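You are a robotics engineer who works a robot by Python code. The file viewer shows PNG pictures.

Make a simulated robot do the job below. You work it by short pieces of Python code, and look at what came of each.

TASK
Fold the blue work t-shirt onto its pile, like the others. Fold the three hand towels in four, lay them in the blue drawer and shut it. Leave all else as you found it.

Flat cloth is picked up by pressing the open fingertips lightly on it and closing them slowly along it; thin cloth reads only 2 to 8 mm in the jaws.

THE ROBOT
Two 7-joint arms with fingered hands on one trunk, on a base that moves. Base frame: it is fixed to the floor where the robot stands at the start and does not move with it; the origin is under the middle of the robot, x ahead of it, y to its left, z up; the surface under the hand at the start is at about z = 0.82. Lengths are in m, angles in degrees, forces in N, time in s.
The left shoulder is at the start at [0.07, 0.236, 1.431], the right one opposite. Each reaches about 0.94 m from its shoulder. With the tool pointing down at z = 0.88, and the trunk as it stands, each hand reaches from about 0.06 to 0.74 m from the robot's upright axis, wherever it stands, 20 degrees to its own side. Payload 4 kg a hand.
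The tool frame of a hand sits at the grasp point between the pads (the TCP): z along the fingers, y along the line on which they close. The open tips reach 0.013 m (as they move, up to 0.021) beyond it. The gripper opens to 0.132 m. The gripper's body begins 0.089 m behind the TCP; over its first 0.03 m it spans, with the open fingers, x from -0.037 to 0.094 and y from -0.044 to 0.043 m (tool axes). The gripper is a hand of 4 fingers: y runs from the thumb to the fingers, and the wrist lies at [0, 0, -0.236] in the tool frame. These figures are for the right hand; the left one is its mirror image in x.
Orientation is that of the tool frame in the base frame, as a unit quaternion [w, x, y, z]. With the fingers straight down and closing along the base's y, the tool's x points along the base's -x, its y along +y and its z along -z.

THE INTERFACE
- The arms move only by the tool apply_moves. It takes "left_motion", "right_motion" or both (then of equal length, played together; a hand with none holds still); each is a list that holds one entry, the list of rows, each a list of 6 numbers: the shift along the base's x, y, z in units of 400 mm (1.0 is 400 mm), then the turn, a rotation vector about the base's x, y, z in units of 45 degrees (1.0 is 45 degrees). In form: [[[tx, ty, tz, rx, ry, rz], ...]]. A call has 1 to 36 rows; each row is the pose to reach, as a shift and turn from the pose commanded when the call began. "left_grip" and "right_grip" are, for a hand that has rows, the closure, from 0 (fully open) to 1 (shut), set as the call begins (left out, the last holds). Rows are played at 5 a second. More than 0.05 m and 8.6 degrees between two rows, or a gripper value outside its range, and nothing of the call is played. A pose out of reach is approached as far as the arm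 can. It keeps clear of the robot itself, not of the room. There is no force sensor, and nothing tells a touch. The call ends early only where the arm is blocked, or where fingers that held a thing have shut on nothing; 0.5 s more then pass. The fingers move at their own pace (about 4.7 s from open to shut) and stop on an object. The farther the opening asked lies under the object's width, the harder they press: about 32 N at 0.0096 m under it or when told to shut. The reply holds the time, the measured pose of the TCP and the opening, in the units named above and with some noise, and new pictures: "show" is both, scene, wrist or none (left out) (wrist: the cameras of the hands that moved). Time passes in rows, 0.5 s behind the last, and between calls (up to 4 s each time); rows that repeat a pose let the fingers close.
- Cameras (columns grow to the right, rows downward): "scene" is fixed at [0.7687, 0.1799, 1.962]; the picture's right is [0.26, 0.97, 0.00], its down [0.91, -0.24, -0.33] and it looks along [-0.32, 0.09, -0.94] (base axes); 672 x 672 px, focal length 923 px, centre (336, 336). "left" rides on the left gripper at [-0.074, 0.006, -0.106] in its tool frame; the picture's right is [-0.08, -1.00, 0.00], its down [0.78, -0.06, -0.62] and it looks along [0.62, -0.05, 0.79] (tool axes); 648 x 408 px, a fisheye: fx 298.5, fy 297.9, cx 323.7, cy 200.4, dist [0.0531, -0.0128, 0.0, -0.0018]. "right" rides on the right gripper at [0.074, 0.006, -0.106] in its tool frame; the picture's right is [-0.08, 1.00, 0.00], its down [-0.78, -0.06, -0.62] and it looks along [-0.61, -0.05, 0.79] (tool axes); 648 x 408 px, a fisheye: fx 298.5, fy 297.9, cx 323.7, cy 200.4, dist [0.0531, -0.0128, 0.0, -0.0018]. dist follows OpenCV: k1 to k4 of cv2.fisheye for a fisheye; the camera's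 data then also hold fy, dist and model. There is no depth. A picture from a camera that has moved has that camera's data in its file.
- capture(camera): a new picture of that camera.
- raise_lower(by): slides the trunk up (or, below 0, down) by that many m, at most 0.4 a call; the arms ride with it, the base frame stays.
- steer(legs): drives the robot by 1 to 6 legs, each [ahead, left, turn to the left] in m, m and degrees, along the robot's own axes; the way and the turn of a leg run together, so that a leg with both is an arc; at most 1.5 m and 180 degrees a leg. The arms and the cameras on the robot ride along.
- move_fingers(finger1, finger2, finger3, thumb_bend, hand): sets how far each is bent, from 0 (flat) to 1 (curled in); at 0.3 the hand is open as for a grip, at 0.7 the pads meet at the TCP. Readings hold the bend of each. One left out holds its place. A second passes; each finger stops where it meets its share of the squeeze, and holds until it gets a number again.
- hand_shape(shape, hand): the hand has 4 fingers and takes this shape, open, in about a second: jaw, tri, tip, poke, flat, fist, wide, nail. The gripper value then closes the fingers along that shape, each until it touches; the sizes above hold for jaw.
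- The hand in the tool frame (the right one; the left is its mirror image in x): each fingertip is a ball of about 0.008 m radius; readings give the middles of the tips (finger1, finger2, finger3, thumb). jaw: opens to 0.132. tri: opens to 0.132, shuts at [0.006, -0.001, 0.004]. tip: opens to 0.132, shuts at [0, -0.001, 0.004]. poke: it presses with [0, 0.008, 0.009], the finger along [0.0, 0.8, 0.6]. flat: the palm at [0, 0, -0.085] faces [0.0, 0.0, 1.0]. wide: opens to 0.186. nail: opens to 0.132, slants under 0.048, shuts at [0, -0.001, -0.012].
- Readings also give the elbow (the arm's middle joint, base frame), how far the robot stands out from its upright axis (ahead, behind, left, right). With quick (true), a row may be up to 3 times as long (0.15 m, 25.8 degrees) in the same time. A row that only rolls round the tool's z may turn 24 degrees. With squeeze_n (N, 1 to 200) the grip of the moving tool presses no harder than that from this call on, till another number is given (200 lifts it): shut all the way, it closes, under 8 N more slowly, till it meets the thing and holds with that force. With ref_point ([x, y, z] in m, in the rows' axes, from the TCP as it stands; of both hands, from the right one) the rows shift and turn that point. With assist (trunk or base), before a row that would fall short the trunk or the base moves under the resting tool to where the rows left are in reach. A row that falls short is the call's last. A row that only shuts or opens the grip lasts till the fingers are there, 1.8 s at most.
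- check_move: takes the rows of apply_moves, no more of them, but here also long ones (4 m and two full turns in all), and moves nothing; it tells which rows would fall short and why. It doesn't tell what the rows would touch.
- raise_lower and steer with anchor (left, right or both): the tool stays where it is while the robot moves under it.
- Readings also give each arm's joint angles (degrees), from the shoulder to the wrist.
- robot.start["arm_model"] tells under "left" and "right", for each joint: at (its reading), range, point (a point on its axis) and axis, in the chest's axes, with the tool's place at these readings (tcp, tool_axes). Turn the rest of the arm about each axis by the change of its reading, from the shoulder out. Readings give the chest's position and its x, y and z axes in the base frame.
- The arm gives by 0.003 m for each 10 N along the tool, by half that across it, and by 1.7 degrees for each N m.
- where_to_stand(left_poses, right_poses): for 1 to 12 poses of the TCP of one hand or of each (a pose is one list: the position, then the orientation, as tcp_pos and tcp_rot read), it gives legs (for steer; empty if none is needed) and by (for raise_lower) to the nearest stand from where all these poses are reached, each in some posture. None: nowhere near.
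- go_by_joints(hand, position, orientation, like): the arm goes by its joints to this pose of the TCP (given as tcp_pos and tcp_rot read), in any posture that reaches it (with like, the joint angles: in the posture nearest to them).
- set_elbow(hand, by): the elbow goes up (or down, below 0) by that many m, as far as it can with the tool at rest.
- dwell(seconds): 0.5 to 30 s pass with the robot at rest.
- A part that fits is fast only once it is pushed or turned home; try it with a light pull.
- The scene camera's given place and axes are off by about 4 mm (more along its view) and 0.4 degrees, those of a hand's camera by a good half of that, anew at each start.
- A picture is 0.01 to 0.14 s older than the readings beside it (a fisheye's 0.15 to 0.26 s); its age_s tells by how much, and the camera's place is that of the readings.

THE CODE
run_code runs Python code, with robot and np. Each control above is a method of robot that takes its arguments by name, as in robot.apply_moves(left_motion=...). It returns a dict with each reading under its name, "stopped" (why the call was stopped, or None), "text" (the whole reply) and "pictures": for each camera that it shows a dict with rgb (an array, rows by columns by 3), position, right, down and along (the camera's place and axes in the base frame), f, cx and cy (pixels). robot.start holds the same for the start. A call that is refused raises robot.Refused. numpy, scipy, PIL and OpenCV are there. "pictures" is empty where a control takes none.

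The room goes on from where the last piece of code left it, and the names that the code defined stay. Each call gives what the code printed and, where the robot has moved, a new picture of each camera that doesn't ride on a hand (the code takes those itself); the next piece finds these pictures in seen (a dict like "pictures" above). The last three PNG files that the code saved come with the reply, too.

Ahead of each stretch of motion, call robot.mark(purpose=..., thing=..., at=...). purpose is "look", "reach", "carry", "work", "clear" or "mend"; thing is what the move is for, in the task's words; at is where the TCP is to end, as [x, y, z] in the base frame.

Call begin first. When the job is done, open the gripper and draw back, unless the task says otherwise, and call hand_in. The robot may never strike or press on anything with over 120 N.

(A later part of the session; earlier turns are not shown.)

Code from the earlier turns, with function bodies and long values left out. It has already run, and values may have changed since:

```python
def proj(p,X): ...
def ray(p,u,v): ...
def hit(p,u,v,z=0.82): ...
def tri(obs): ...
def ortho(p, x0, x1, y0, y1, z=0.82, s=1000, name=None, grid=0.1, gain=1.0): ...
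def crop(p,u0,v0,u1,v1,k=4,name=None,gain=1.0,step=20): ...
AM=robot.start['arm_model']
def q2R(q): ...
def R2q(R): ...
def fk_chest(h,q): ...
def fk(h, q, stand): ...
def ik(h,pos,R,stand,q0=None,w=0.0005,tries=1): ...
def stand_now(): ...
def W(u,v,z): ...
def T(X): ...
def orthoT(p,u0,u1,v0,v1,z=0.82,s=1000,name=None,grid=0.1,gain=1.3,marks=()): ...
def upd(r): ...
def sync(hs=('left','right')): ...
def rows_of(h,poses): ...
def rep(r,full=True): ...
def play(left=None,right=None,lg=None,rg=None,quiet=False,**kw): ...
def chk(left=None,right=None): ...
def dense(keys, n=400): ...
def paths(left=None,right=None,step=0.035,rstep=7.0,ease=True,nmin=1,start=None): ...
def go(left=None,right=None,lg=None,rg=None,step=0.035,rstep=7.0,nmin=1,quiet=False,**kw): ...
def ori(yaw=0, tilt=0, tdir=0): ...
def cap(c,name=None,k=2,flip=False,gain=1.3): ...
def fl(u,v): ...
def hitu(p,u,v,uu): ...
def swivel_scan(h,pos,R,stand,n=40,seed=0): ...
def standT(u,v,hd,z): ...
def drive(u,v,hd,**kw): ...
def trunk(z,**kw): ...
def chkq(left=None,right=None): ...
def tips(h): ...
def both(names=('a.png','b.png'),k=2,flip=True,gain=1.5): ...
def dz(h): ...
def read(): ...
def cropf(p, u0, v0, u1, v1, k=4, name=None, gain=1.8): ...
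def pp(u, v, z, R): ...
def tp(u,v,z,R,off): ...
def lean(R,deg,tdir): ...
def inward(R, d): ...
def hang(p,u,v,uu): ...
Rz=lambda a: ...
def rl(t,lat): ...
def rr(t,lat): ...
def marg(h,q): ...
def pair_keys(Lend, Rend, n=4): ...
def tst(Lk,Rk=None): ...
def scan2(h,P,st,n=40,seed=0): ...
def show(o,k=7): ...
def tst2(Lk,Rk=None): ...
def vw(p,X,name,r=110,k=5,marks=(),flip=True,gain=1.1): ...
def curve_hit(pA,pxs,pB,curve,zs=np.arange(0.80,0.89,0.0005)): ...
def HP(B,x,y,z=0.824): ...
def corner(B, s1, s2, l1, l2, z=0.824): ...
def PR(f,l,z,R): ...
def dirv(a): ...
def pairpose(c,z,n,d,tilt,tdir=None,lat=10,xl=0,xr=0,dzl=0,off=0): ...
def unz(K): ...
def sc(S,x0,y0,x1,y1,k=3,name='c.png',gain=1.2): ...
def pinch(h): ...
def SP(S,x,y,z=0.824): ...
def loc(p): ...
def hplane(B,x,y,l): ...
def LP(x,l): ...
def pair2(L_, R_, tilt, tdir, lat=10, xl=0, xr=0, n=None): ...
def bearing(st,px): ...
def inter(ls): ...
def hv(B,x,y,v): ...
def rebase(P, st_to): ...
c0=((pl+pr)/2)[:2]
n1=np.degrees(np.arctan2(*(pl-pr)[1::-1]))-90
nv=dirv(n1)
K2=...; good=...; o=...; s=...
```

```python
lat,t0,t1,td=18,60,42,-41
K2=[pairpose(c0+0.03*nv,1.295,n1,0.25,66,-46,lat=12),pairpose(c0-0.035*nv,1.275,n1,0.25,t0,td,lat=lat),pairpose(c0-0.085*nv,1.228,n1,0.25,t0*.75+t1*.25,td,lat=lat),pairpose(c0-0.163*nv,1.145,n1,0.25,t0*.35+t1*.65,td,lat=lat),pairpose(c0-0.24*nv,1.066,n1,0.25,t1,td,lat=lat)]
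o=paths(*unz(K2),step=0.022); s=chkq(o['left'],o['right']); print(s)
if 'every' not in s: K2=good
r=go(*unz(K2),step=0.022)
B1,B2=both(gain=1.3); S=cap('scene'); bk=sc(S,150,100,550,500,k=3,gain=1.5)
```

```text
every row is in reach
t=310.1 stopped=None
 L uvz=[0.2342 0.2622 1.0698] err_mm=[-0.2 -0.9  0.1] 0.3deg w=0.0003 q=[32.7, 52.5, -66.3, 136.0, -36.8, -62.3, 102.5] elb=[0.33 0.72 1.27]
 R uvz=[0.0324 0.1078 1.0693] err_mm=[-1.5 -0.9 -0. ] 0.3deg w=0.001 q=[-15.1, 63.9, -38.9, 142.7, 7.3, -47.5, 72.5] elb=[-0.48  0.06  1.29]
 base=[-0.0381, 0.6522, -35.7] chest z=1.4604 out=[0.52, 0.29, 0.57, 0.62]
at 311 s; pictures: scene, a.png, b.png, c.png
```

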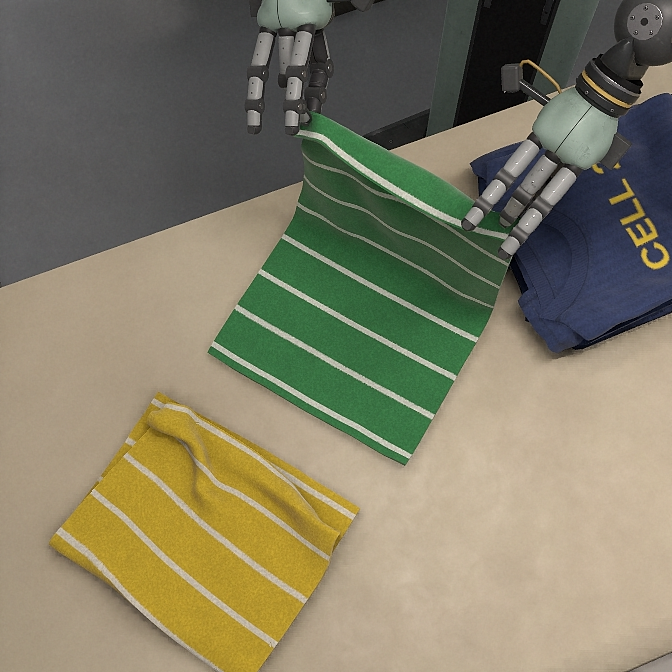

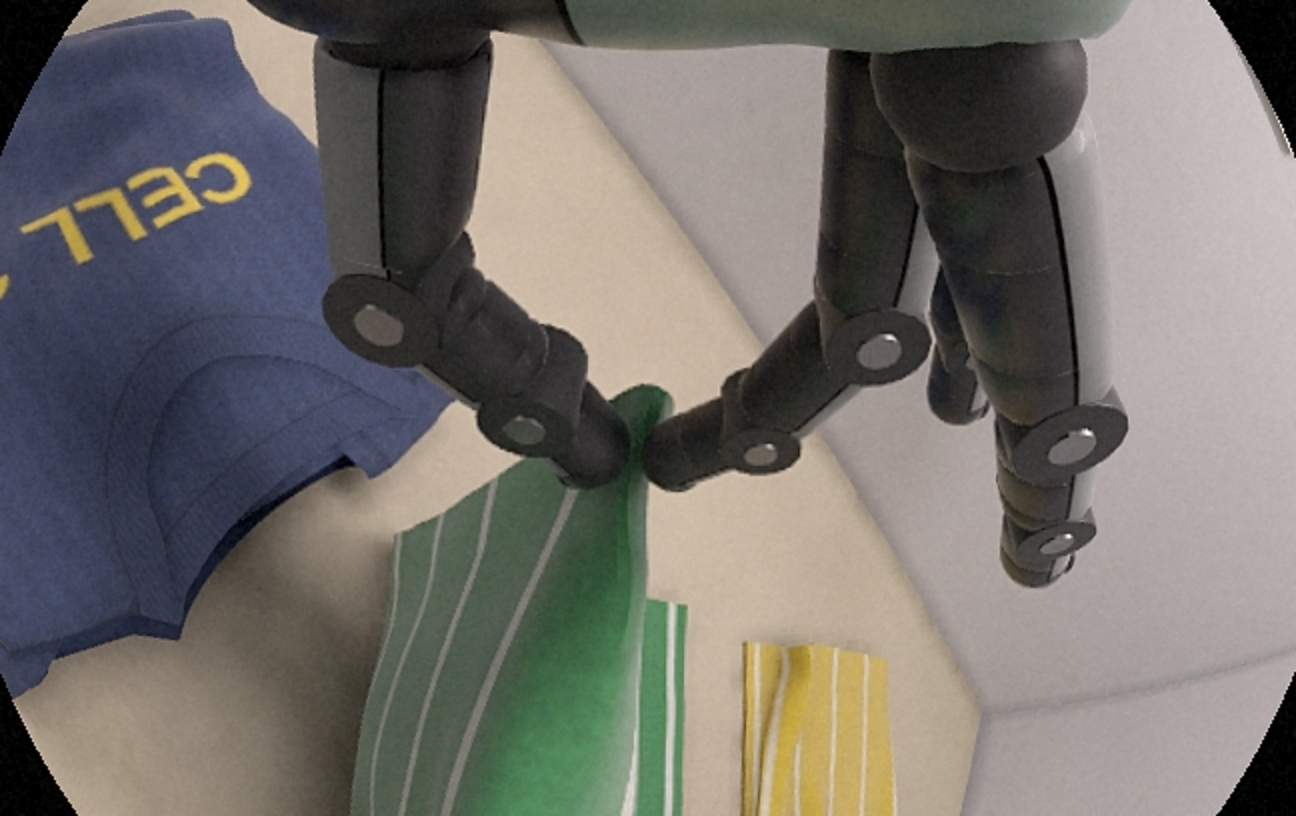

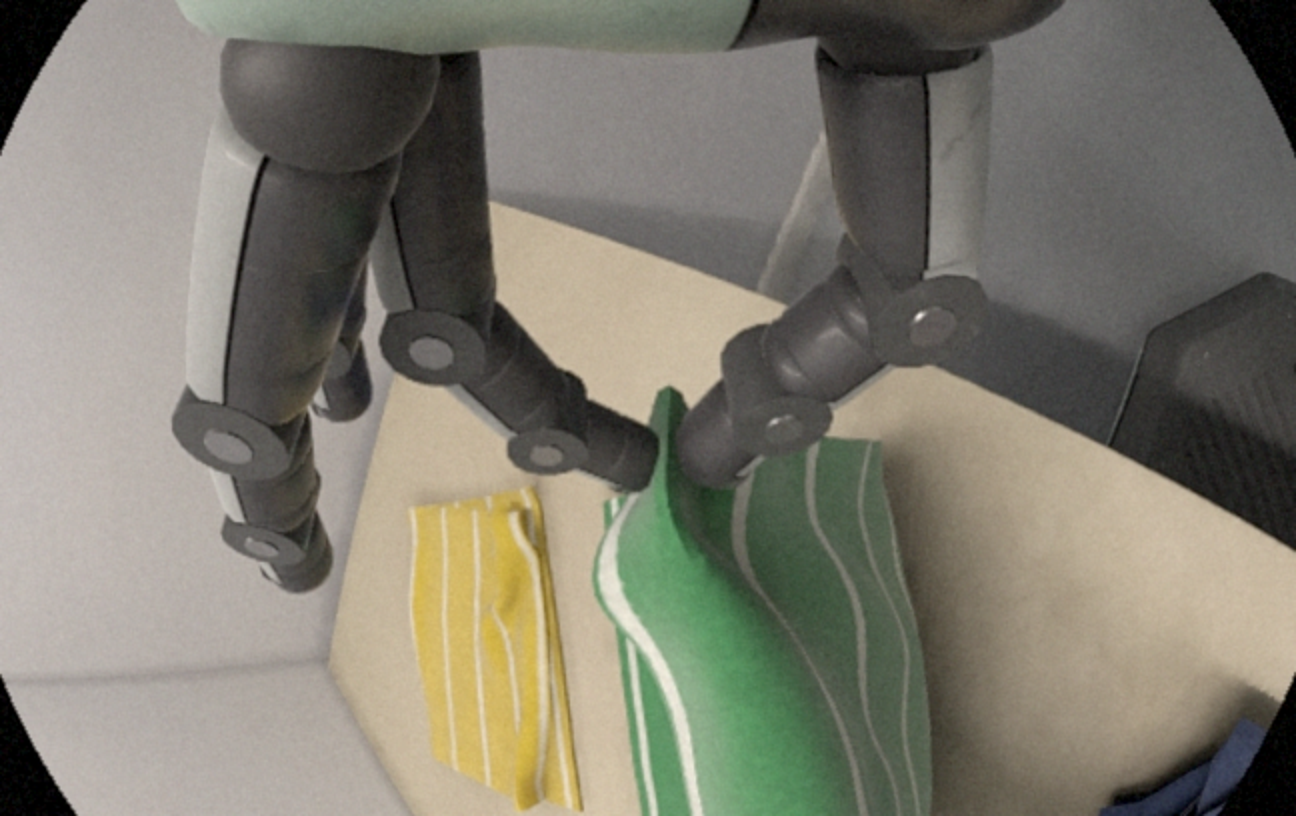

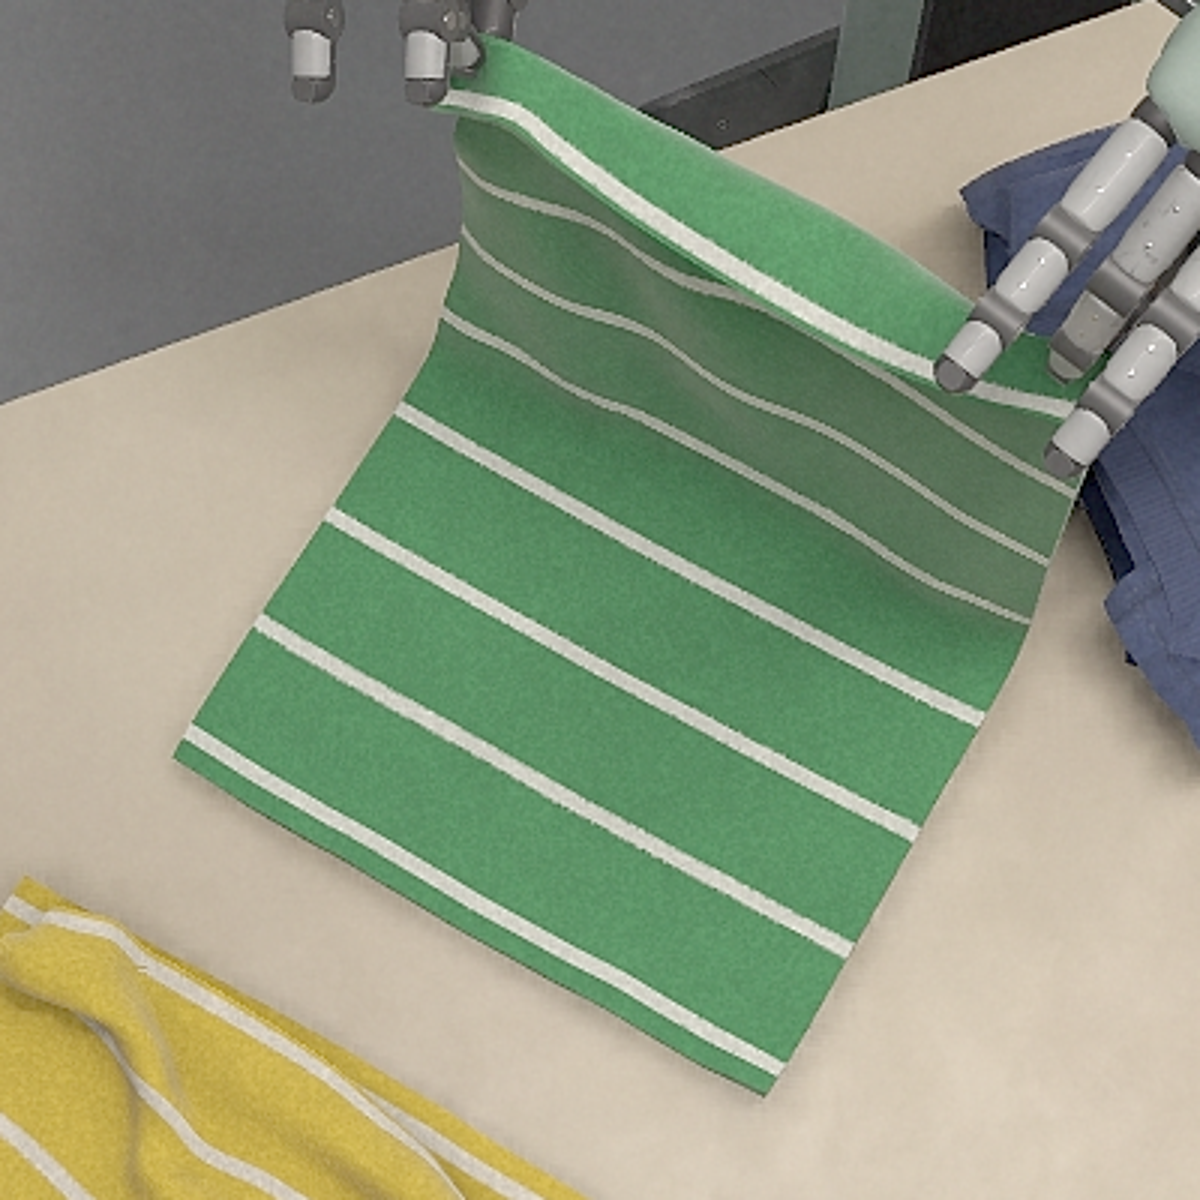

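```python
a,b=SP(S,208,352),SP(S,405,465); ah,bh=HP(B2,604,501),HP(B1,687,604); print(a,b,ah,bh,np.linalg.norm(a-b),np.linalg.norm(ah-bh))
br=(a+ah)/2; bl=(b+bh)/2; ev=(bl-br)/np.linalg.norm(bl-br); nv=np.array([ev[1],-ev[0]]); n1=np.degrees(np.arctan2(nv[1],nv[0])); Wd=np.linalg.norm(bl-br)
print(n1,Wd,'pinches',loc(pinch('left')),loc(pinch('right')))
m=Wd/2; h=0.126
K1=[pair2((-0.185,m+h,1.028),(-0.185,m-h,1.028),44,-44,15),pair2((-0.135,m+h,0.975),(-0.135,m-h,0.975),46,-48,12)]
K2=[pair2((-0.082,m+h,0.912),(-0.082,m-h,0.912),49,-52,9),pair2((-0.054,m+h,0.868),(-0.054,m-h,0.868),50,n1,8)]
s=tst2(*unz(K1+K2)); print(s)
if 'every' in s:
    go(*unz(K1+K2),step=0.024)
    B1,B2=both(gain=1.3); S=cap('scene'); bk=sc(S,150,100,550,500,k=3,gain=1.5)
```

```text
[ 0.17627678 -0.09836979] [0.40743168 0.08053521] [ 0.17008048 -0.09463372] [0.40697709 0.07898362] 0.2923005145905961 0.29370561247369187
-53.01403884051322 0.29297791248979566 pinches [-0.2473  0.2644  1.066 ] [-0.2447  0.0144  1.066 ]
every row is in reach
t=315.1 stopped=None
 L uvz=[0.3555 0.1133 0.872 ] err_mm=[-1.1 -0.7  0.8] 0.4deg w=0.0003 q=[34.0, 27.5, -79.9, 76.2, 8.3, -30.5, 67.5] elb=[0.29 0.59 1.2 ]
 R uvz=[ 0.1522 -0.0401  0.8708] err_mm=[-2.  -1.7 -0.4] 0.3deg w=0.001 q=[8.1, 29.6, -50.7, 87.7, 21.6, -38.0, 48.1] elb=[-0.31  0.12  1.15]
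 base=[-0.0381, 0.6522, -35.7] chest z=1.4603 out=[0.7, 0.29, 0.45, 0.47]
at 315 s; pictures: scene, a.png, b.png, c.png
```

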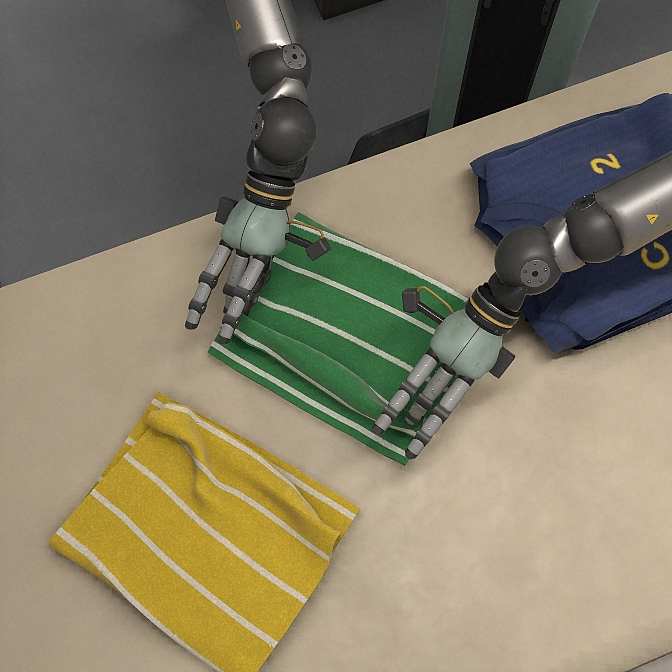

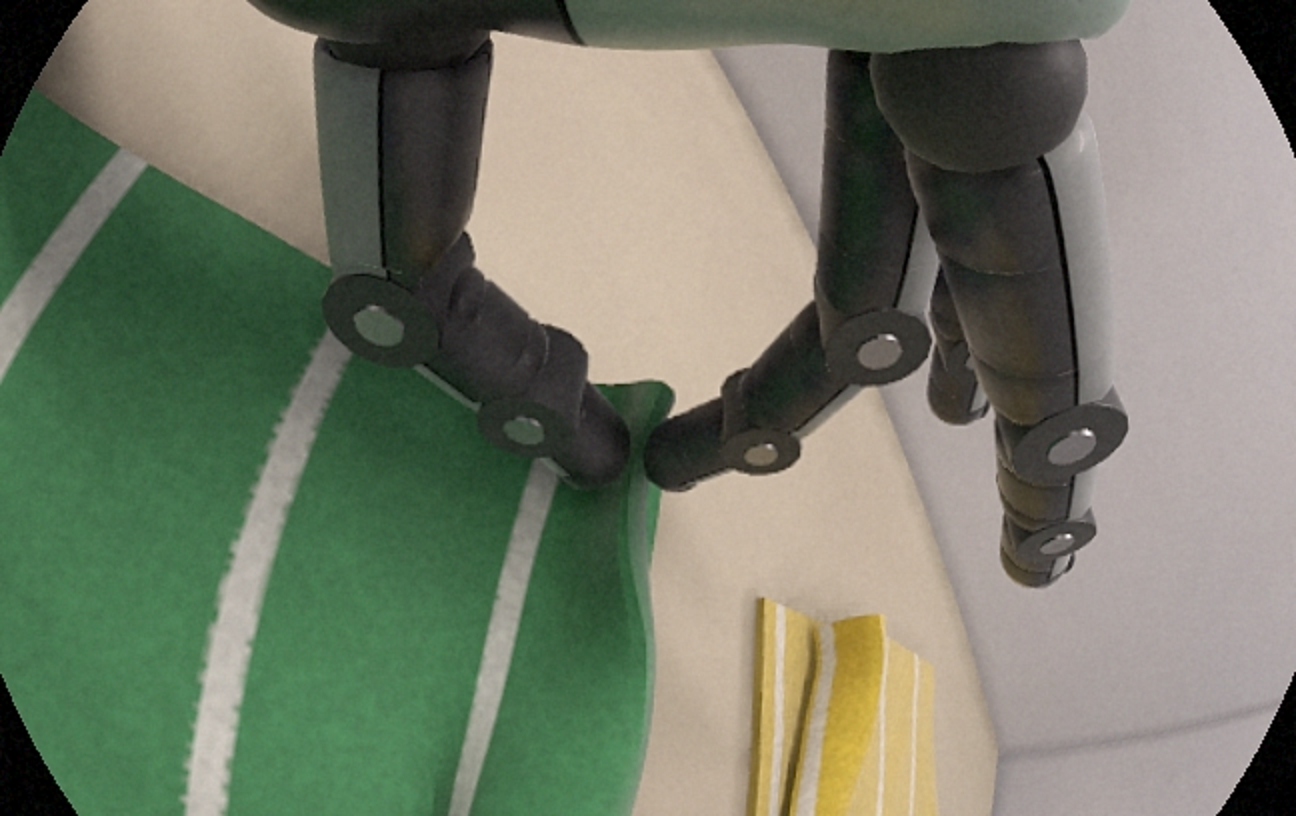

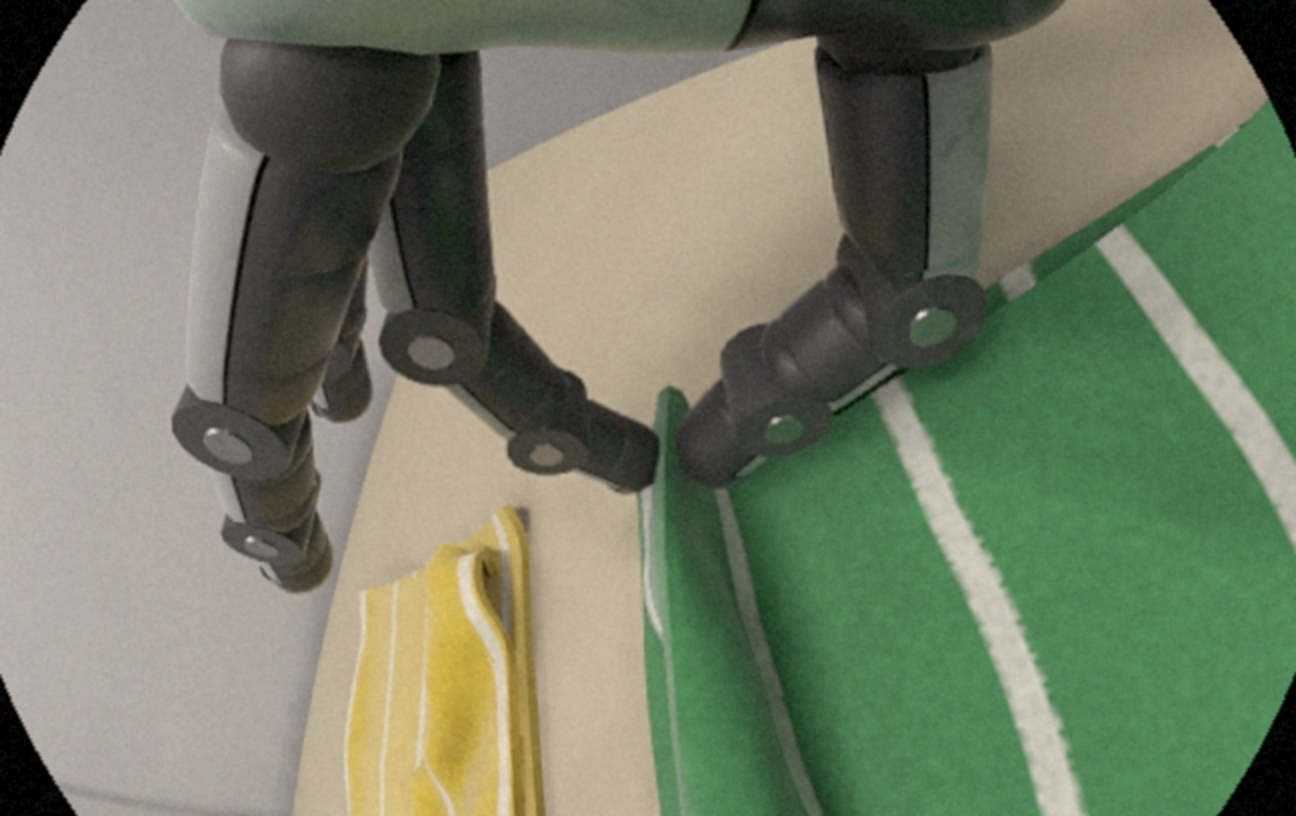

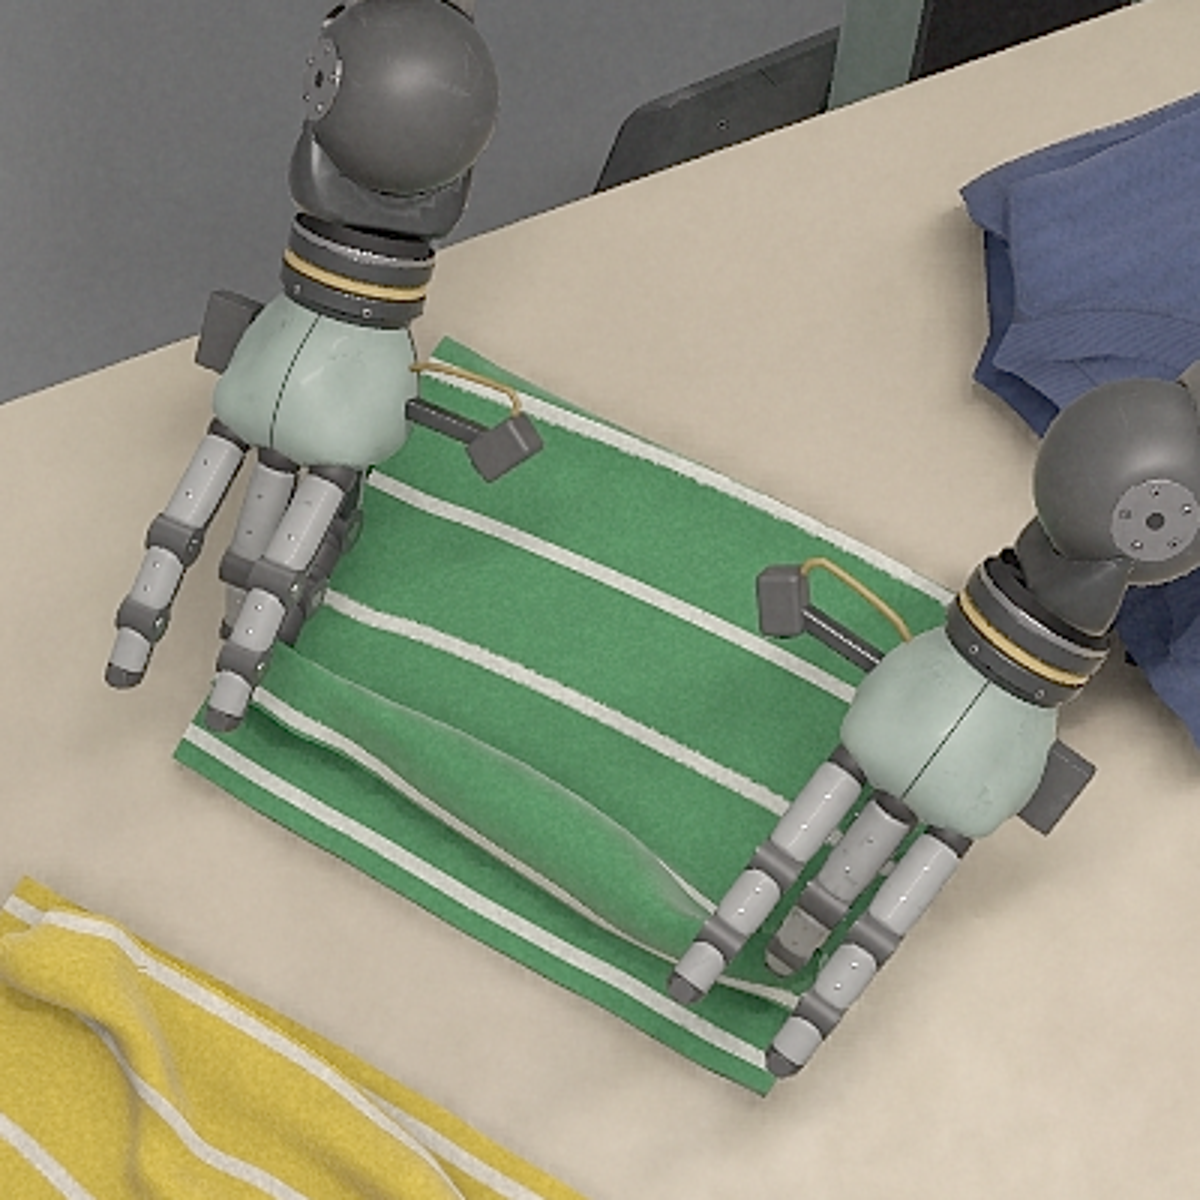

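```python
robot.mark(purpose='clear',thing='green hand towel',at=[float(x) for x in W(*LP(-0.06,m),0.93)])
K=[pair2((-0.046,m+h,0.876),(-0.046,m-h,0.876),52,n1,8)]
go(*unz(K),lg=0.68,rg=0.68,nmin=6,quiet=True)
K=[pair2((-0.06,m+h,0.935),(-0.06,m-h,0.935),42,n1,8)]
go(*unz(K),lg=0.6,rg=0.6)
B1,B2=both(gain=1.3); S=cap('scene'); bk=sc(S,150,100,550,500,k=3,gain=1.5)
```

```text
t=318.0 stopped=None
 L uvz=[0.3525 0.1172 0.9386] err_mm=[-0.8 -1.2 -0.1] 0.3deg w=0.0515 q=[38.0, 32.1, -71.3, 89.3, -15.1, -42.4, 78.6] elb=[0.31 0.6  1.22]
 R uvz=[ 0.1492 -0.0351  0.9385] err_mm=[-1.7 -1.1 -0.2] 0.2deg w=0.0525 q=[7.6, 33.1, -40.8, 102.3, 2.7, -55.1, 56.2] elb=[-0.33  0.1   1.17]
 base=[-0.0381, 0.6522, -35.7] chest z=1.4608 out=[0.71, 0.29, 0.48, 0.49]
at 318 s; pictures: scene, a.png, b.png, c.png
```

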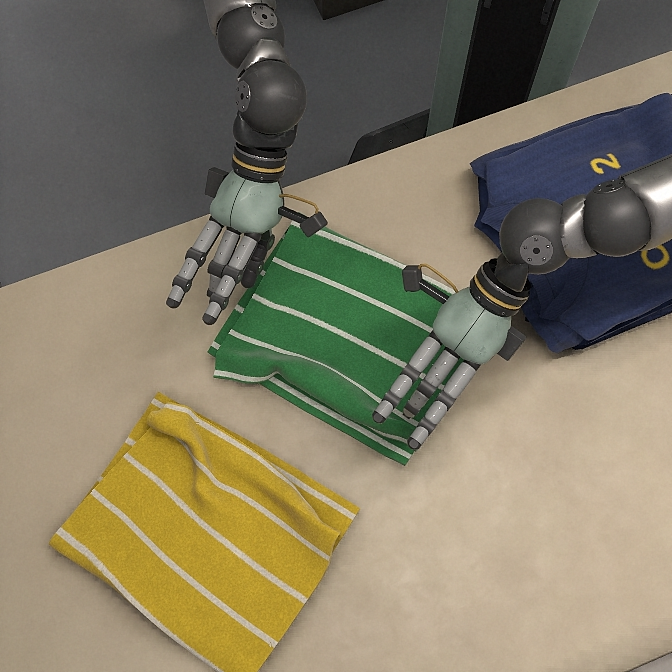

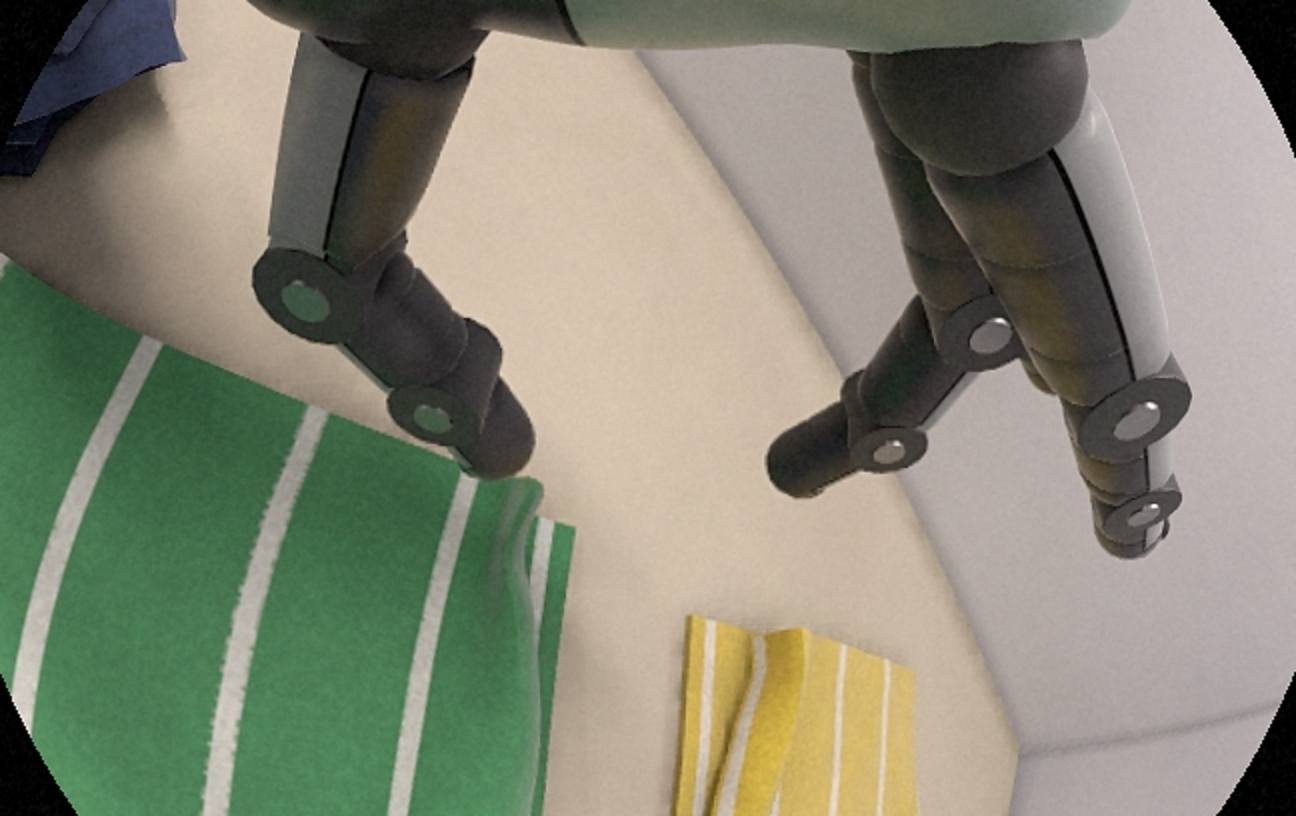

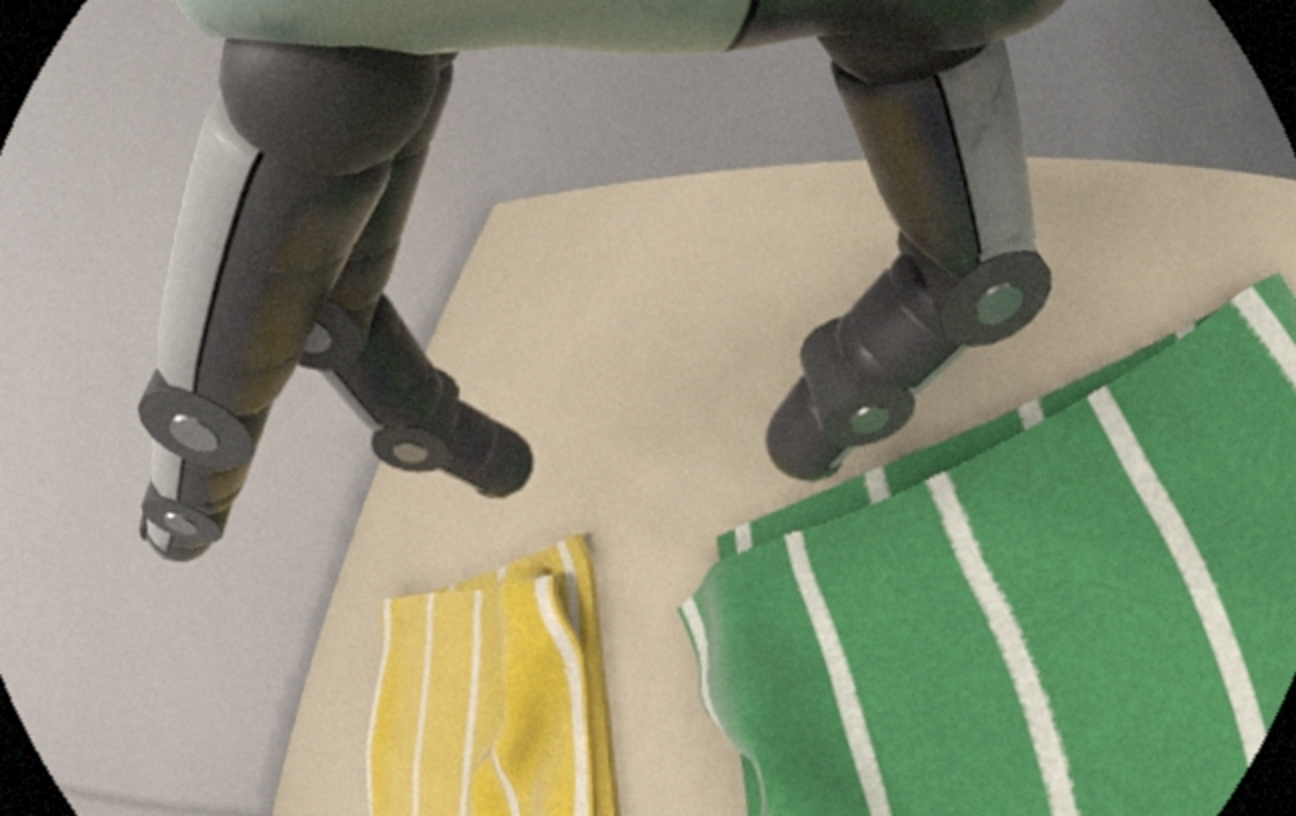

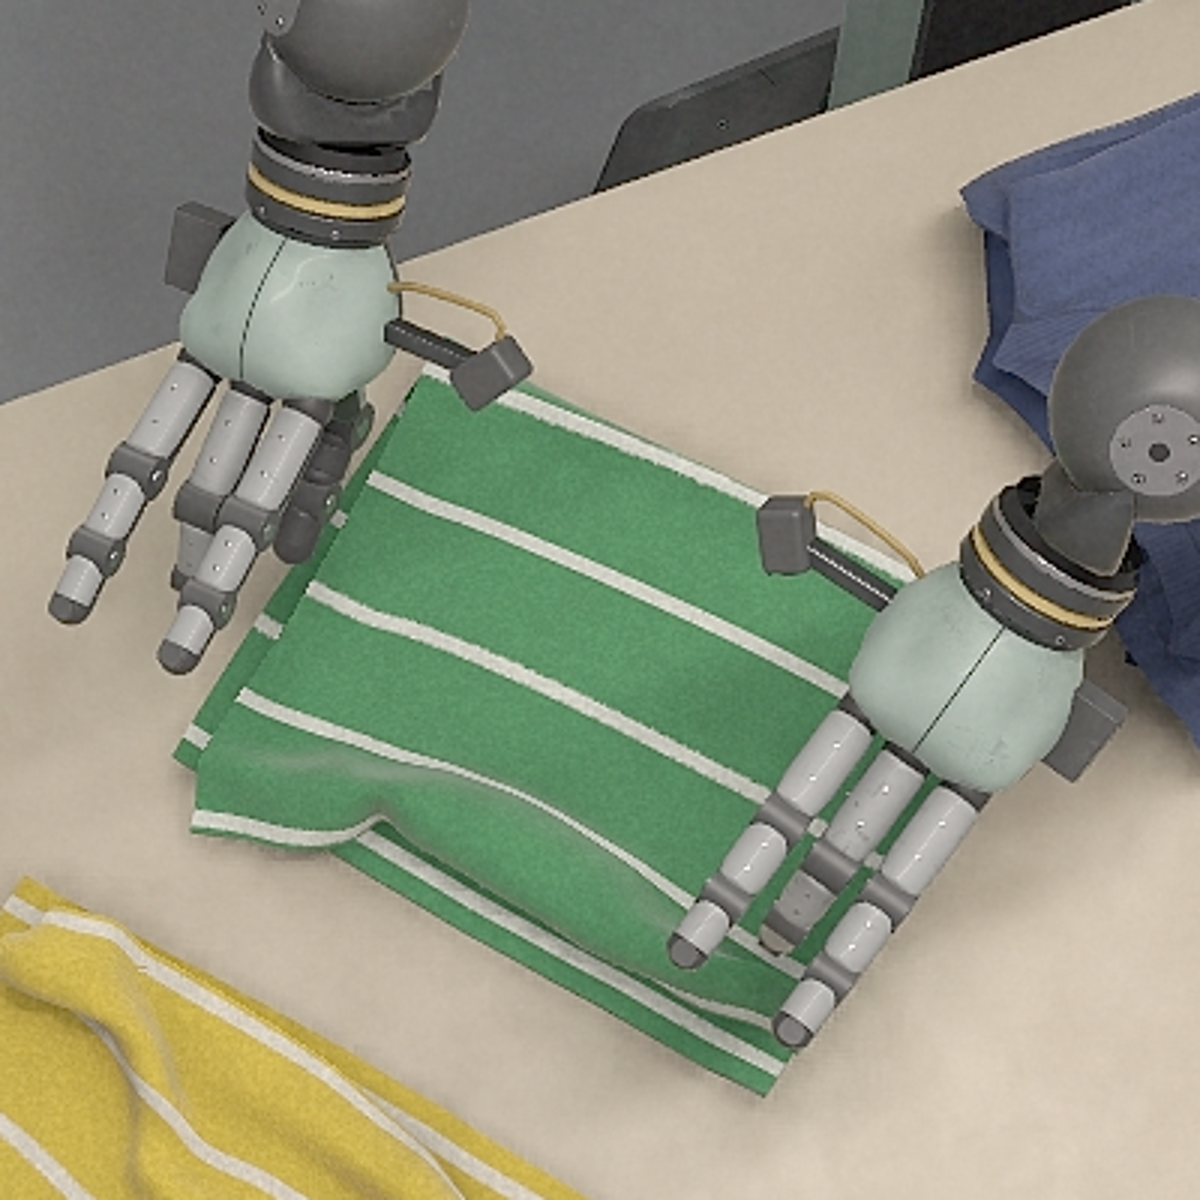

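```python
GRN=dict(br=br.copy(),nv=nv.copy(),ev=ev.copy(),n1=n1,Wd=Wd)
def track(h,poses,st,q0,w=2e-3):
    out=[];q=np.array(q0,float); m=AM[h]; lo=np.array(m['range'])[:,0]; hi=np.array(m['range'])[:,1]
    for P in poses:
        q,e=ik(h,P[0],P[1],st,q,w=w); out.append((round(e*1000,1),round(np.min(np.minimum(q-lo,hi-q))),q.round(0).tolist(),T(fk(h,q,st)[2][3]).round(2).tolist()))
    return out
for st,yw in [((-0.38,0.22,25,1.30),10),((-0.36,0.2,40,1.30),15),((-0.42,0.28,15,1.30),0)]:
    print(st,yw); RH=ori(yw-90,62,yw)
    for x in track('left',[(W(u,0.63,0.70),RH) for u in (-0.04,-0.15,-0.27,-0.39)],standT(*st),[0,30,-20,70,0,0,0]): print('  ',x)
```

```text
(-0.38, 0.22, 25, 1.3) 10
   (np.float64(0.0), 45, [-21.0, 23.0, -16.0, 92.0, 1.0, -3.0, 17.0], [-0.55, 0.54, 0.99])
   (np.float64(0.0), 29, [-37.0, 29.0, -11.0, 98.0, 3.0, 5.0, 19.0], [-0.63, 0.54, 1.04])
   (np.float64(0.0), 14, [-52.0, 32.0, -6.0, 98.0, 6.0, 19.0, 21.0], [-0.69, 0.53, 1.09])
   (np.float64(0.0), 3, [-63.0, 32.0, -2.0, 91.0, 9.0, 35.0, 23.0], [-0.72, 0.52, 1.14])
(-0.36, 0.2, 40, 1.3) 15
   (np.float64(0.0), 42, [-11.0, 19.0, -24.0, 86.0, -4.0, -6.0, 13.0], [-0.55, 0.48, 0.97])
   (np.float64(0.0), 41, [-25.0, 28.0, -18.0, 95.0, -4.0, 1.0, 16.0], [-0.64, 0.47, 1.0])
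   (np.float64(0.0), 26, [-40.0, 35.0, -11.0, 97.0, -2.0, 13.0, 19.0], [-0.71, 0.47, 1.06])
   (np.float64(0.0), 13, [-53.0, 39.0, -5.0, 93.0, 0.0, 28.0, 21.0], [-0.75, 0.46, 1.11])
(-0.42, 0.28, 15, 1.3) 0
   (np.float64(0.0), 41, [-25.0, 25.0, -15.0, 94.0, 1.0, -2.0, 18.0], [-0.56, 0.63, 1.0])
   (np.float64(0.0), 25, [-41.0, 28.0, -12.0, 99.0, 5.0, 7.0, 18.0], [-0.63, 0.63, 1.05])
   (np.float64(0.0), 10, [-56.0, 30.0, -9.0, 99.0, 9.0, 21.0, 18.0], [-0.69, 0.62, 1.1])
   (np.float64(0.0), 2, [-64.0, 36.0, -18.0, 91.0, 27.0, 35.0, 27.0], [-0.7, 0.65, 1.15])
at 318 s; pictures: none, as the robot has not moved
```

```python
st=(-0.27,0.14,55); yw=25; RH=ori(yw-90,70,yw)
for x in track('left',[(W(u,0.62,0.70),RH) for u in (-0.03,-0.15,-0.27,-0.39)],standT(*st,1.32),[0,30,-20,70,0,0,0]): print('  ',x)
Lk=[rebase((W(-0.15,0.58,1.06),ori(yw-85,52,yw+5)),st)]
Rk=[rebase((W(0.17,0.40,1.10),ori(55-90,45,55)),st)]
print(T(Lk[0][0]),T(Rk[0][0]),tst2(Lk,Rk))
```

```text
(np.float64(0.0), 37, [-6.0, 14.0, -27.0, 72.0, -5.0, 9.0, 8.0], [-0.48, 0.37, 0.98])
   (np.float64(0.0), 48, [-17.0, 25.0, -21.0, 80.0, -7.0, 16.0, 13.0], [-0.57, 0.35, 1.01])
   (np.float64(0.0), 39, [-27.0, 34.0, -15.0, 81.0, -8.0, 27.0, 17.0], [-0.64, 0.35, 1.05])
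   (np.float64(0.0), 31, [-35.0, 40.0, -9.0, 75.0, -8.0, 41.0, 20.0], [-0.68, 0.35, 1.08])
[0.26674953 0.31647552 1.06      ] [0.04652107 0.02270788 1.1       ] every row is in reach
at 318 s; pictures: scene
```

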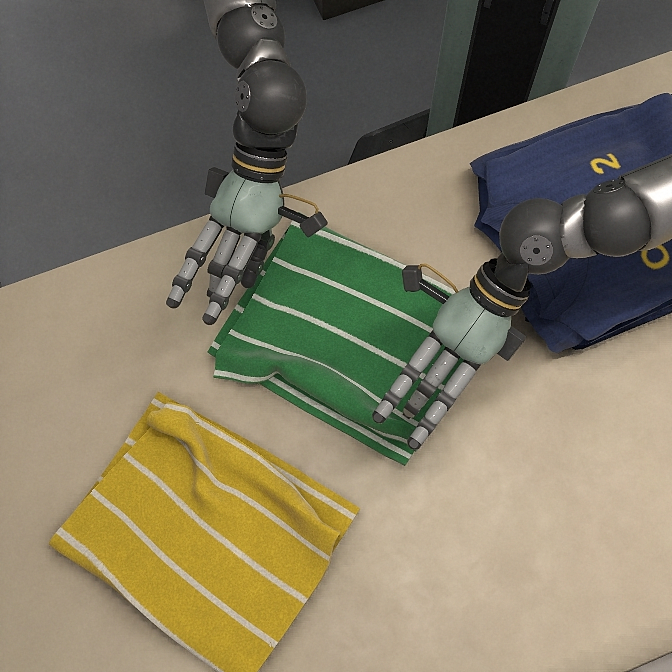

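```python
robot.mark(purpose='reach',thing='blue drawer handle',at=[float(x) for x in W(-0.03,0.62,0.70)])
r=go(Lk,Rk,step=0.04)
r=drive(*st)
if not r['stopped']:
    trunk(1.32)
    B1,B2=both(gain=1.4)
```

```text
t=320.6 stopped=None
 L uvz=[0.265  0.3167 1.0602] err_mm=[-1.8  0.2  0.2] 0.3deg w=0.0515 q=[23.0, 67.7, -81.9, 137.3, 23.9, -45.7, 47.0] elb=[0.32 0.8  1.31]
 R uvz=[0.0447 0.0224 1.101 ] err_mm=[-1.9 -0.3  1. ] 0.2deg w=0.0528 q=[-12.9, 40.7, -17.2, 141.0, -16.9, -74.0, 59.7] elb=[-0.43  0.13  1.19]
 base=[-0.0381, 0.6522, -35.7] chest z=1.46 out=[0.54, 0.29, 0.61, 0.53]
t=325.3 stopped=None
 L uvz=[-0.1497  0.5768  1.0601] err_mm=[0. 0. 0.] 0.0deg w=0.0515 q=[23.0, 67.6, -81.9, 137.3, 23.9, -45.7, 47.0] elb=[-0.64  0.57  1.31]
 R uvz=[0.1697 0.3951 1.1003] err_mm=[0. 0. 0.] 0.0deg w=0.0528 q=[-12.7, 41.1, -17.5, 140.9, -16.6, -73.9, 59.9] elb=[ 0.12 -0.09  1.19]
 base=[-0.1159, 0.2892, 61.6] chest z=1.4601 out=[0.54, 0.29, 0.61, 0.54]
 leg [-0.174 -0.383 97.5  ] stand uv [-0.274  0.142  0.   ] 54.8
t=327.5 stopped=None
 L uvz=[-0.1497  0.5761  0.9205] err_mm=[0. 0. 0.] 0.0deg w=0.0515 q=[23.0, 67.6, -81.9, 137.3, 23.9, -45.7, 47.0] elb=[-0.64  0.57  1.17]
 R uvz=[0.1699 0.3941 0.9606] err_mm=[0. 0. 0.] 0.0deg w=0.0528 q=[-12.8, 41.1, -17.7, 140.9, -15.6, -73.9, 59.0] elb=[ 0.12 -0.09  1.05]
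 base=[-0.1159, 0.2892, 61.6] chest z=1.3202 out=[0.54, 0.29, 0.61, 0.54]
at 327 s; pictures: scene, a.png, b.png
```

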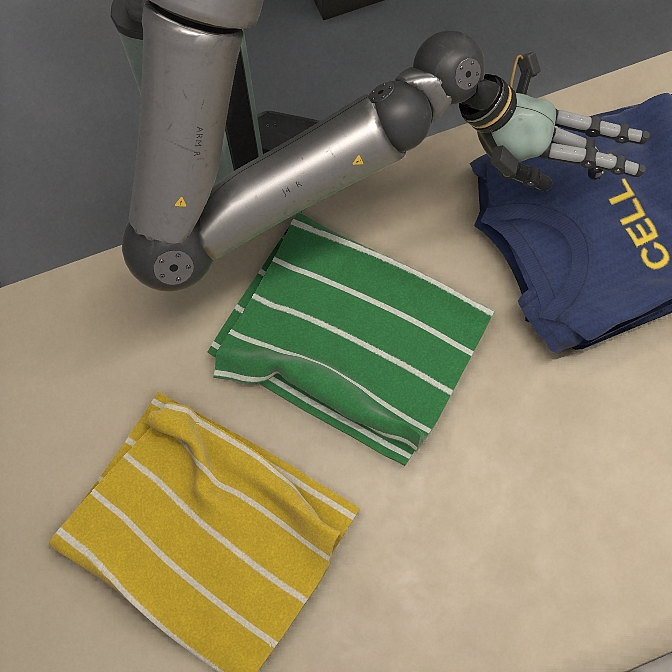

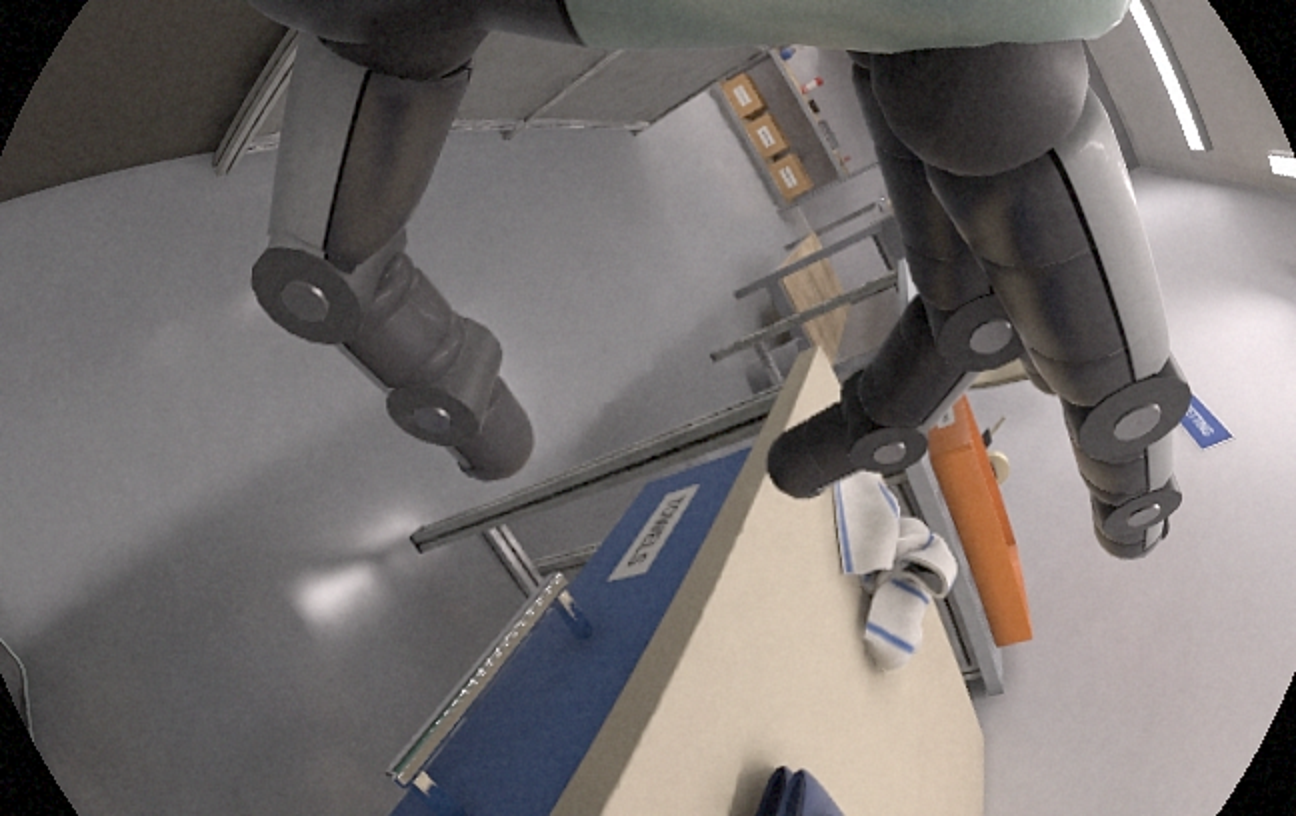

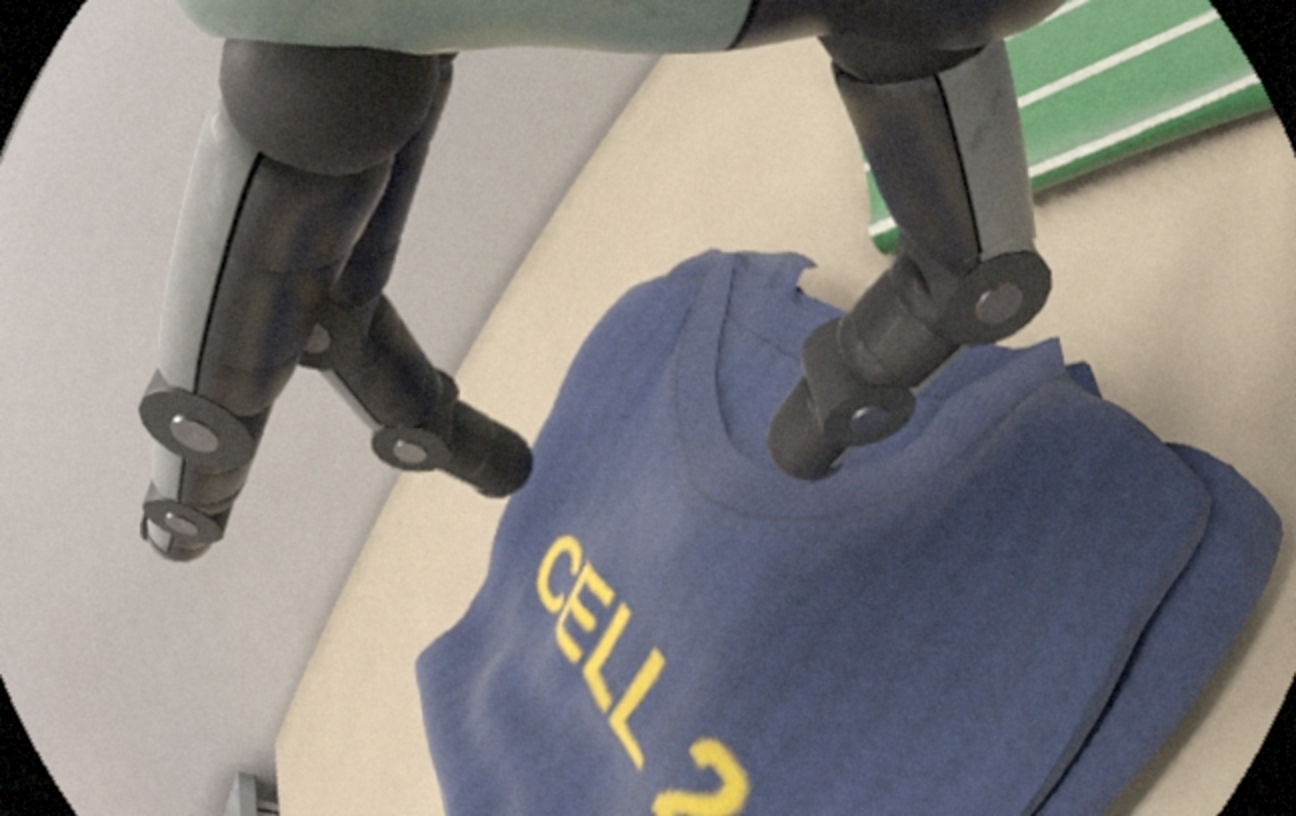

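```python
H1=B1
print('fence',[T(hit(H1,*fl(*p),0.0)).round(2) for p in [(0,200),(215,160),(505,137),(640,132)]])
print('handle',[hitu(H1,*fl(*p),-0.04).round(3) for p in [(560,578),(396,776)]])
r=robot.hand_shape(shape='jaw',hand='left'); upd(r)
Lk=[(W(-0.145,0.575,0.80),ori(yw-88,62,yw+2)),(W(-0.115,0.585,0.725),RH)]
s=tst2(Lk); print(s)
if 'every' in s:
    go(Lk,None,lg=0.62)
    H2=cap('left','a.png',2,True,1.4)
```

```text
fence [array([-0.87,  0.69,  0.  ]), array([-0.84,  1.13,  0.  ]), array([-0.8 ,  2.14,  0.  ]), array([-0.8 ,  3.26,  0.  ])]
handle [array([-0.04 ,  0.721,  0.708]), array([-0.04 ,  0.556,  0.702])]
every row is in reach
t=330.4 stopped=None
 L uvz=[-0.1152  0.5847  0.7256] err_mm=[-0.2 -0.3  0.6] 0.4deg w=0.0512 q=[12.3, 42.1, -86.5, 85.8, 42.9, -0.5, 44.6] elb=[-0.56  0.5   1.05]
 R uvz=[0.1701 0.3941 0.9604] err_mm=[ 0.2  0.1 -0.2] 0.0deg w=0.0528 q=[-12.8, 41.1, -17.8, 140.9, -15.5, -73.9, 59.0] elb=[ 0.12 -0.09  1.05]
 base=[-0.1159, 0.2892, 61.6] chest z=1.3201 out=[0.54, 0.29, 0.52, 0.54]
at 330 s; pictures: scene, a.png
```

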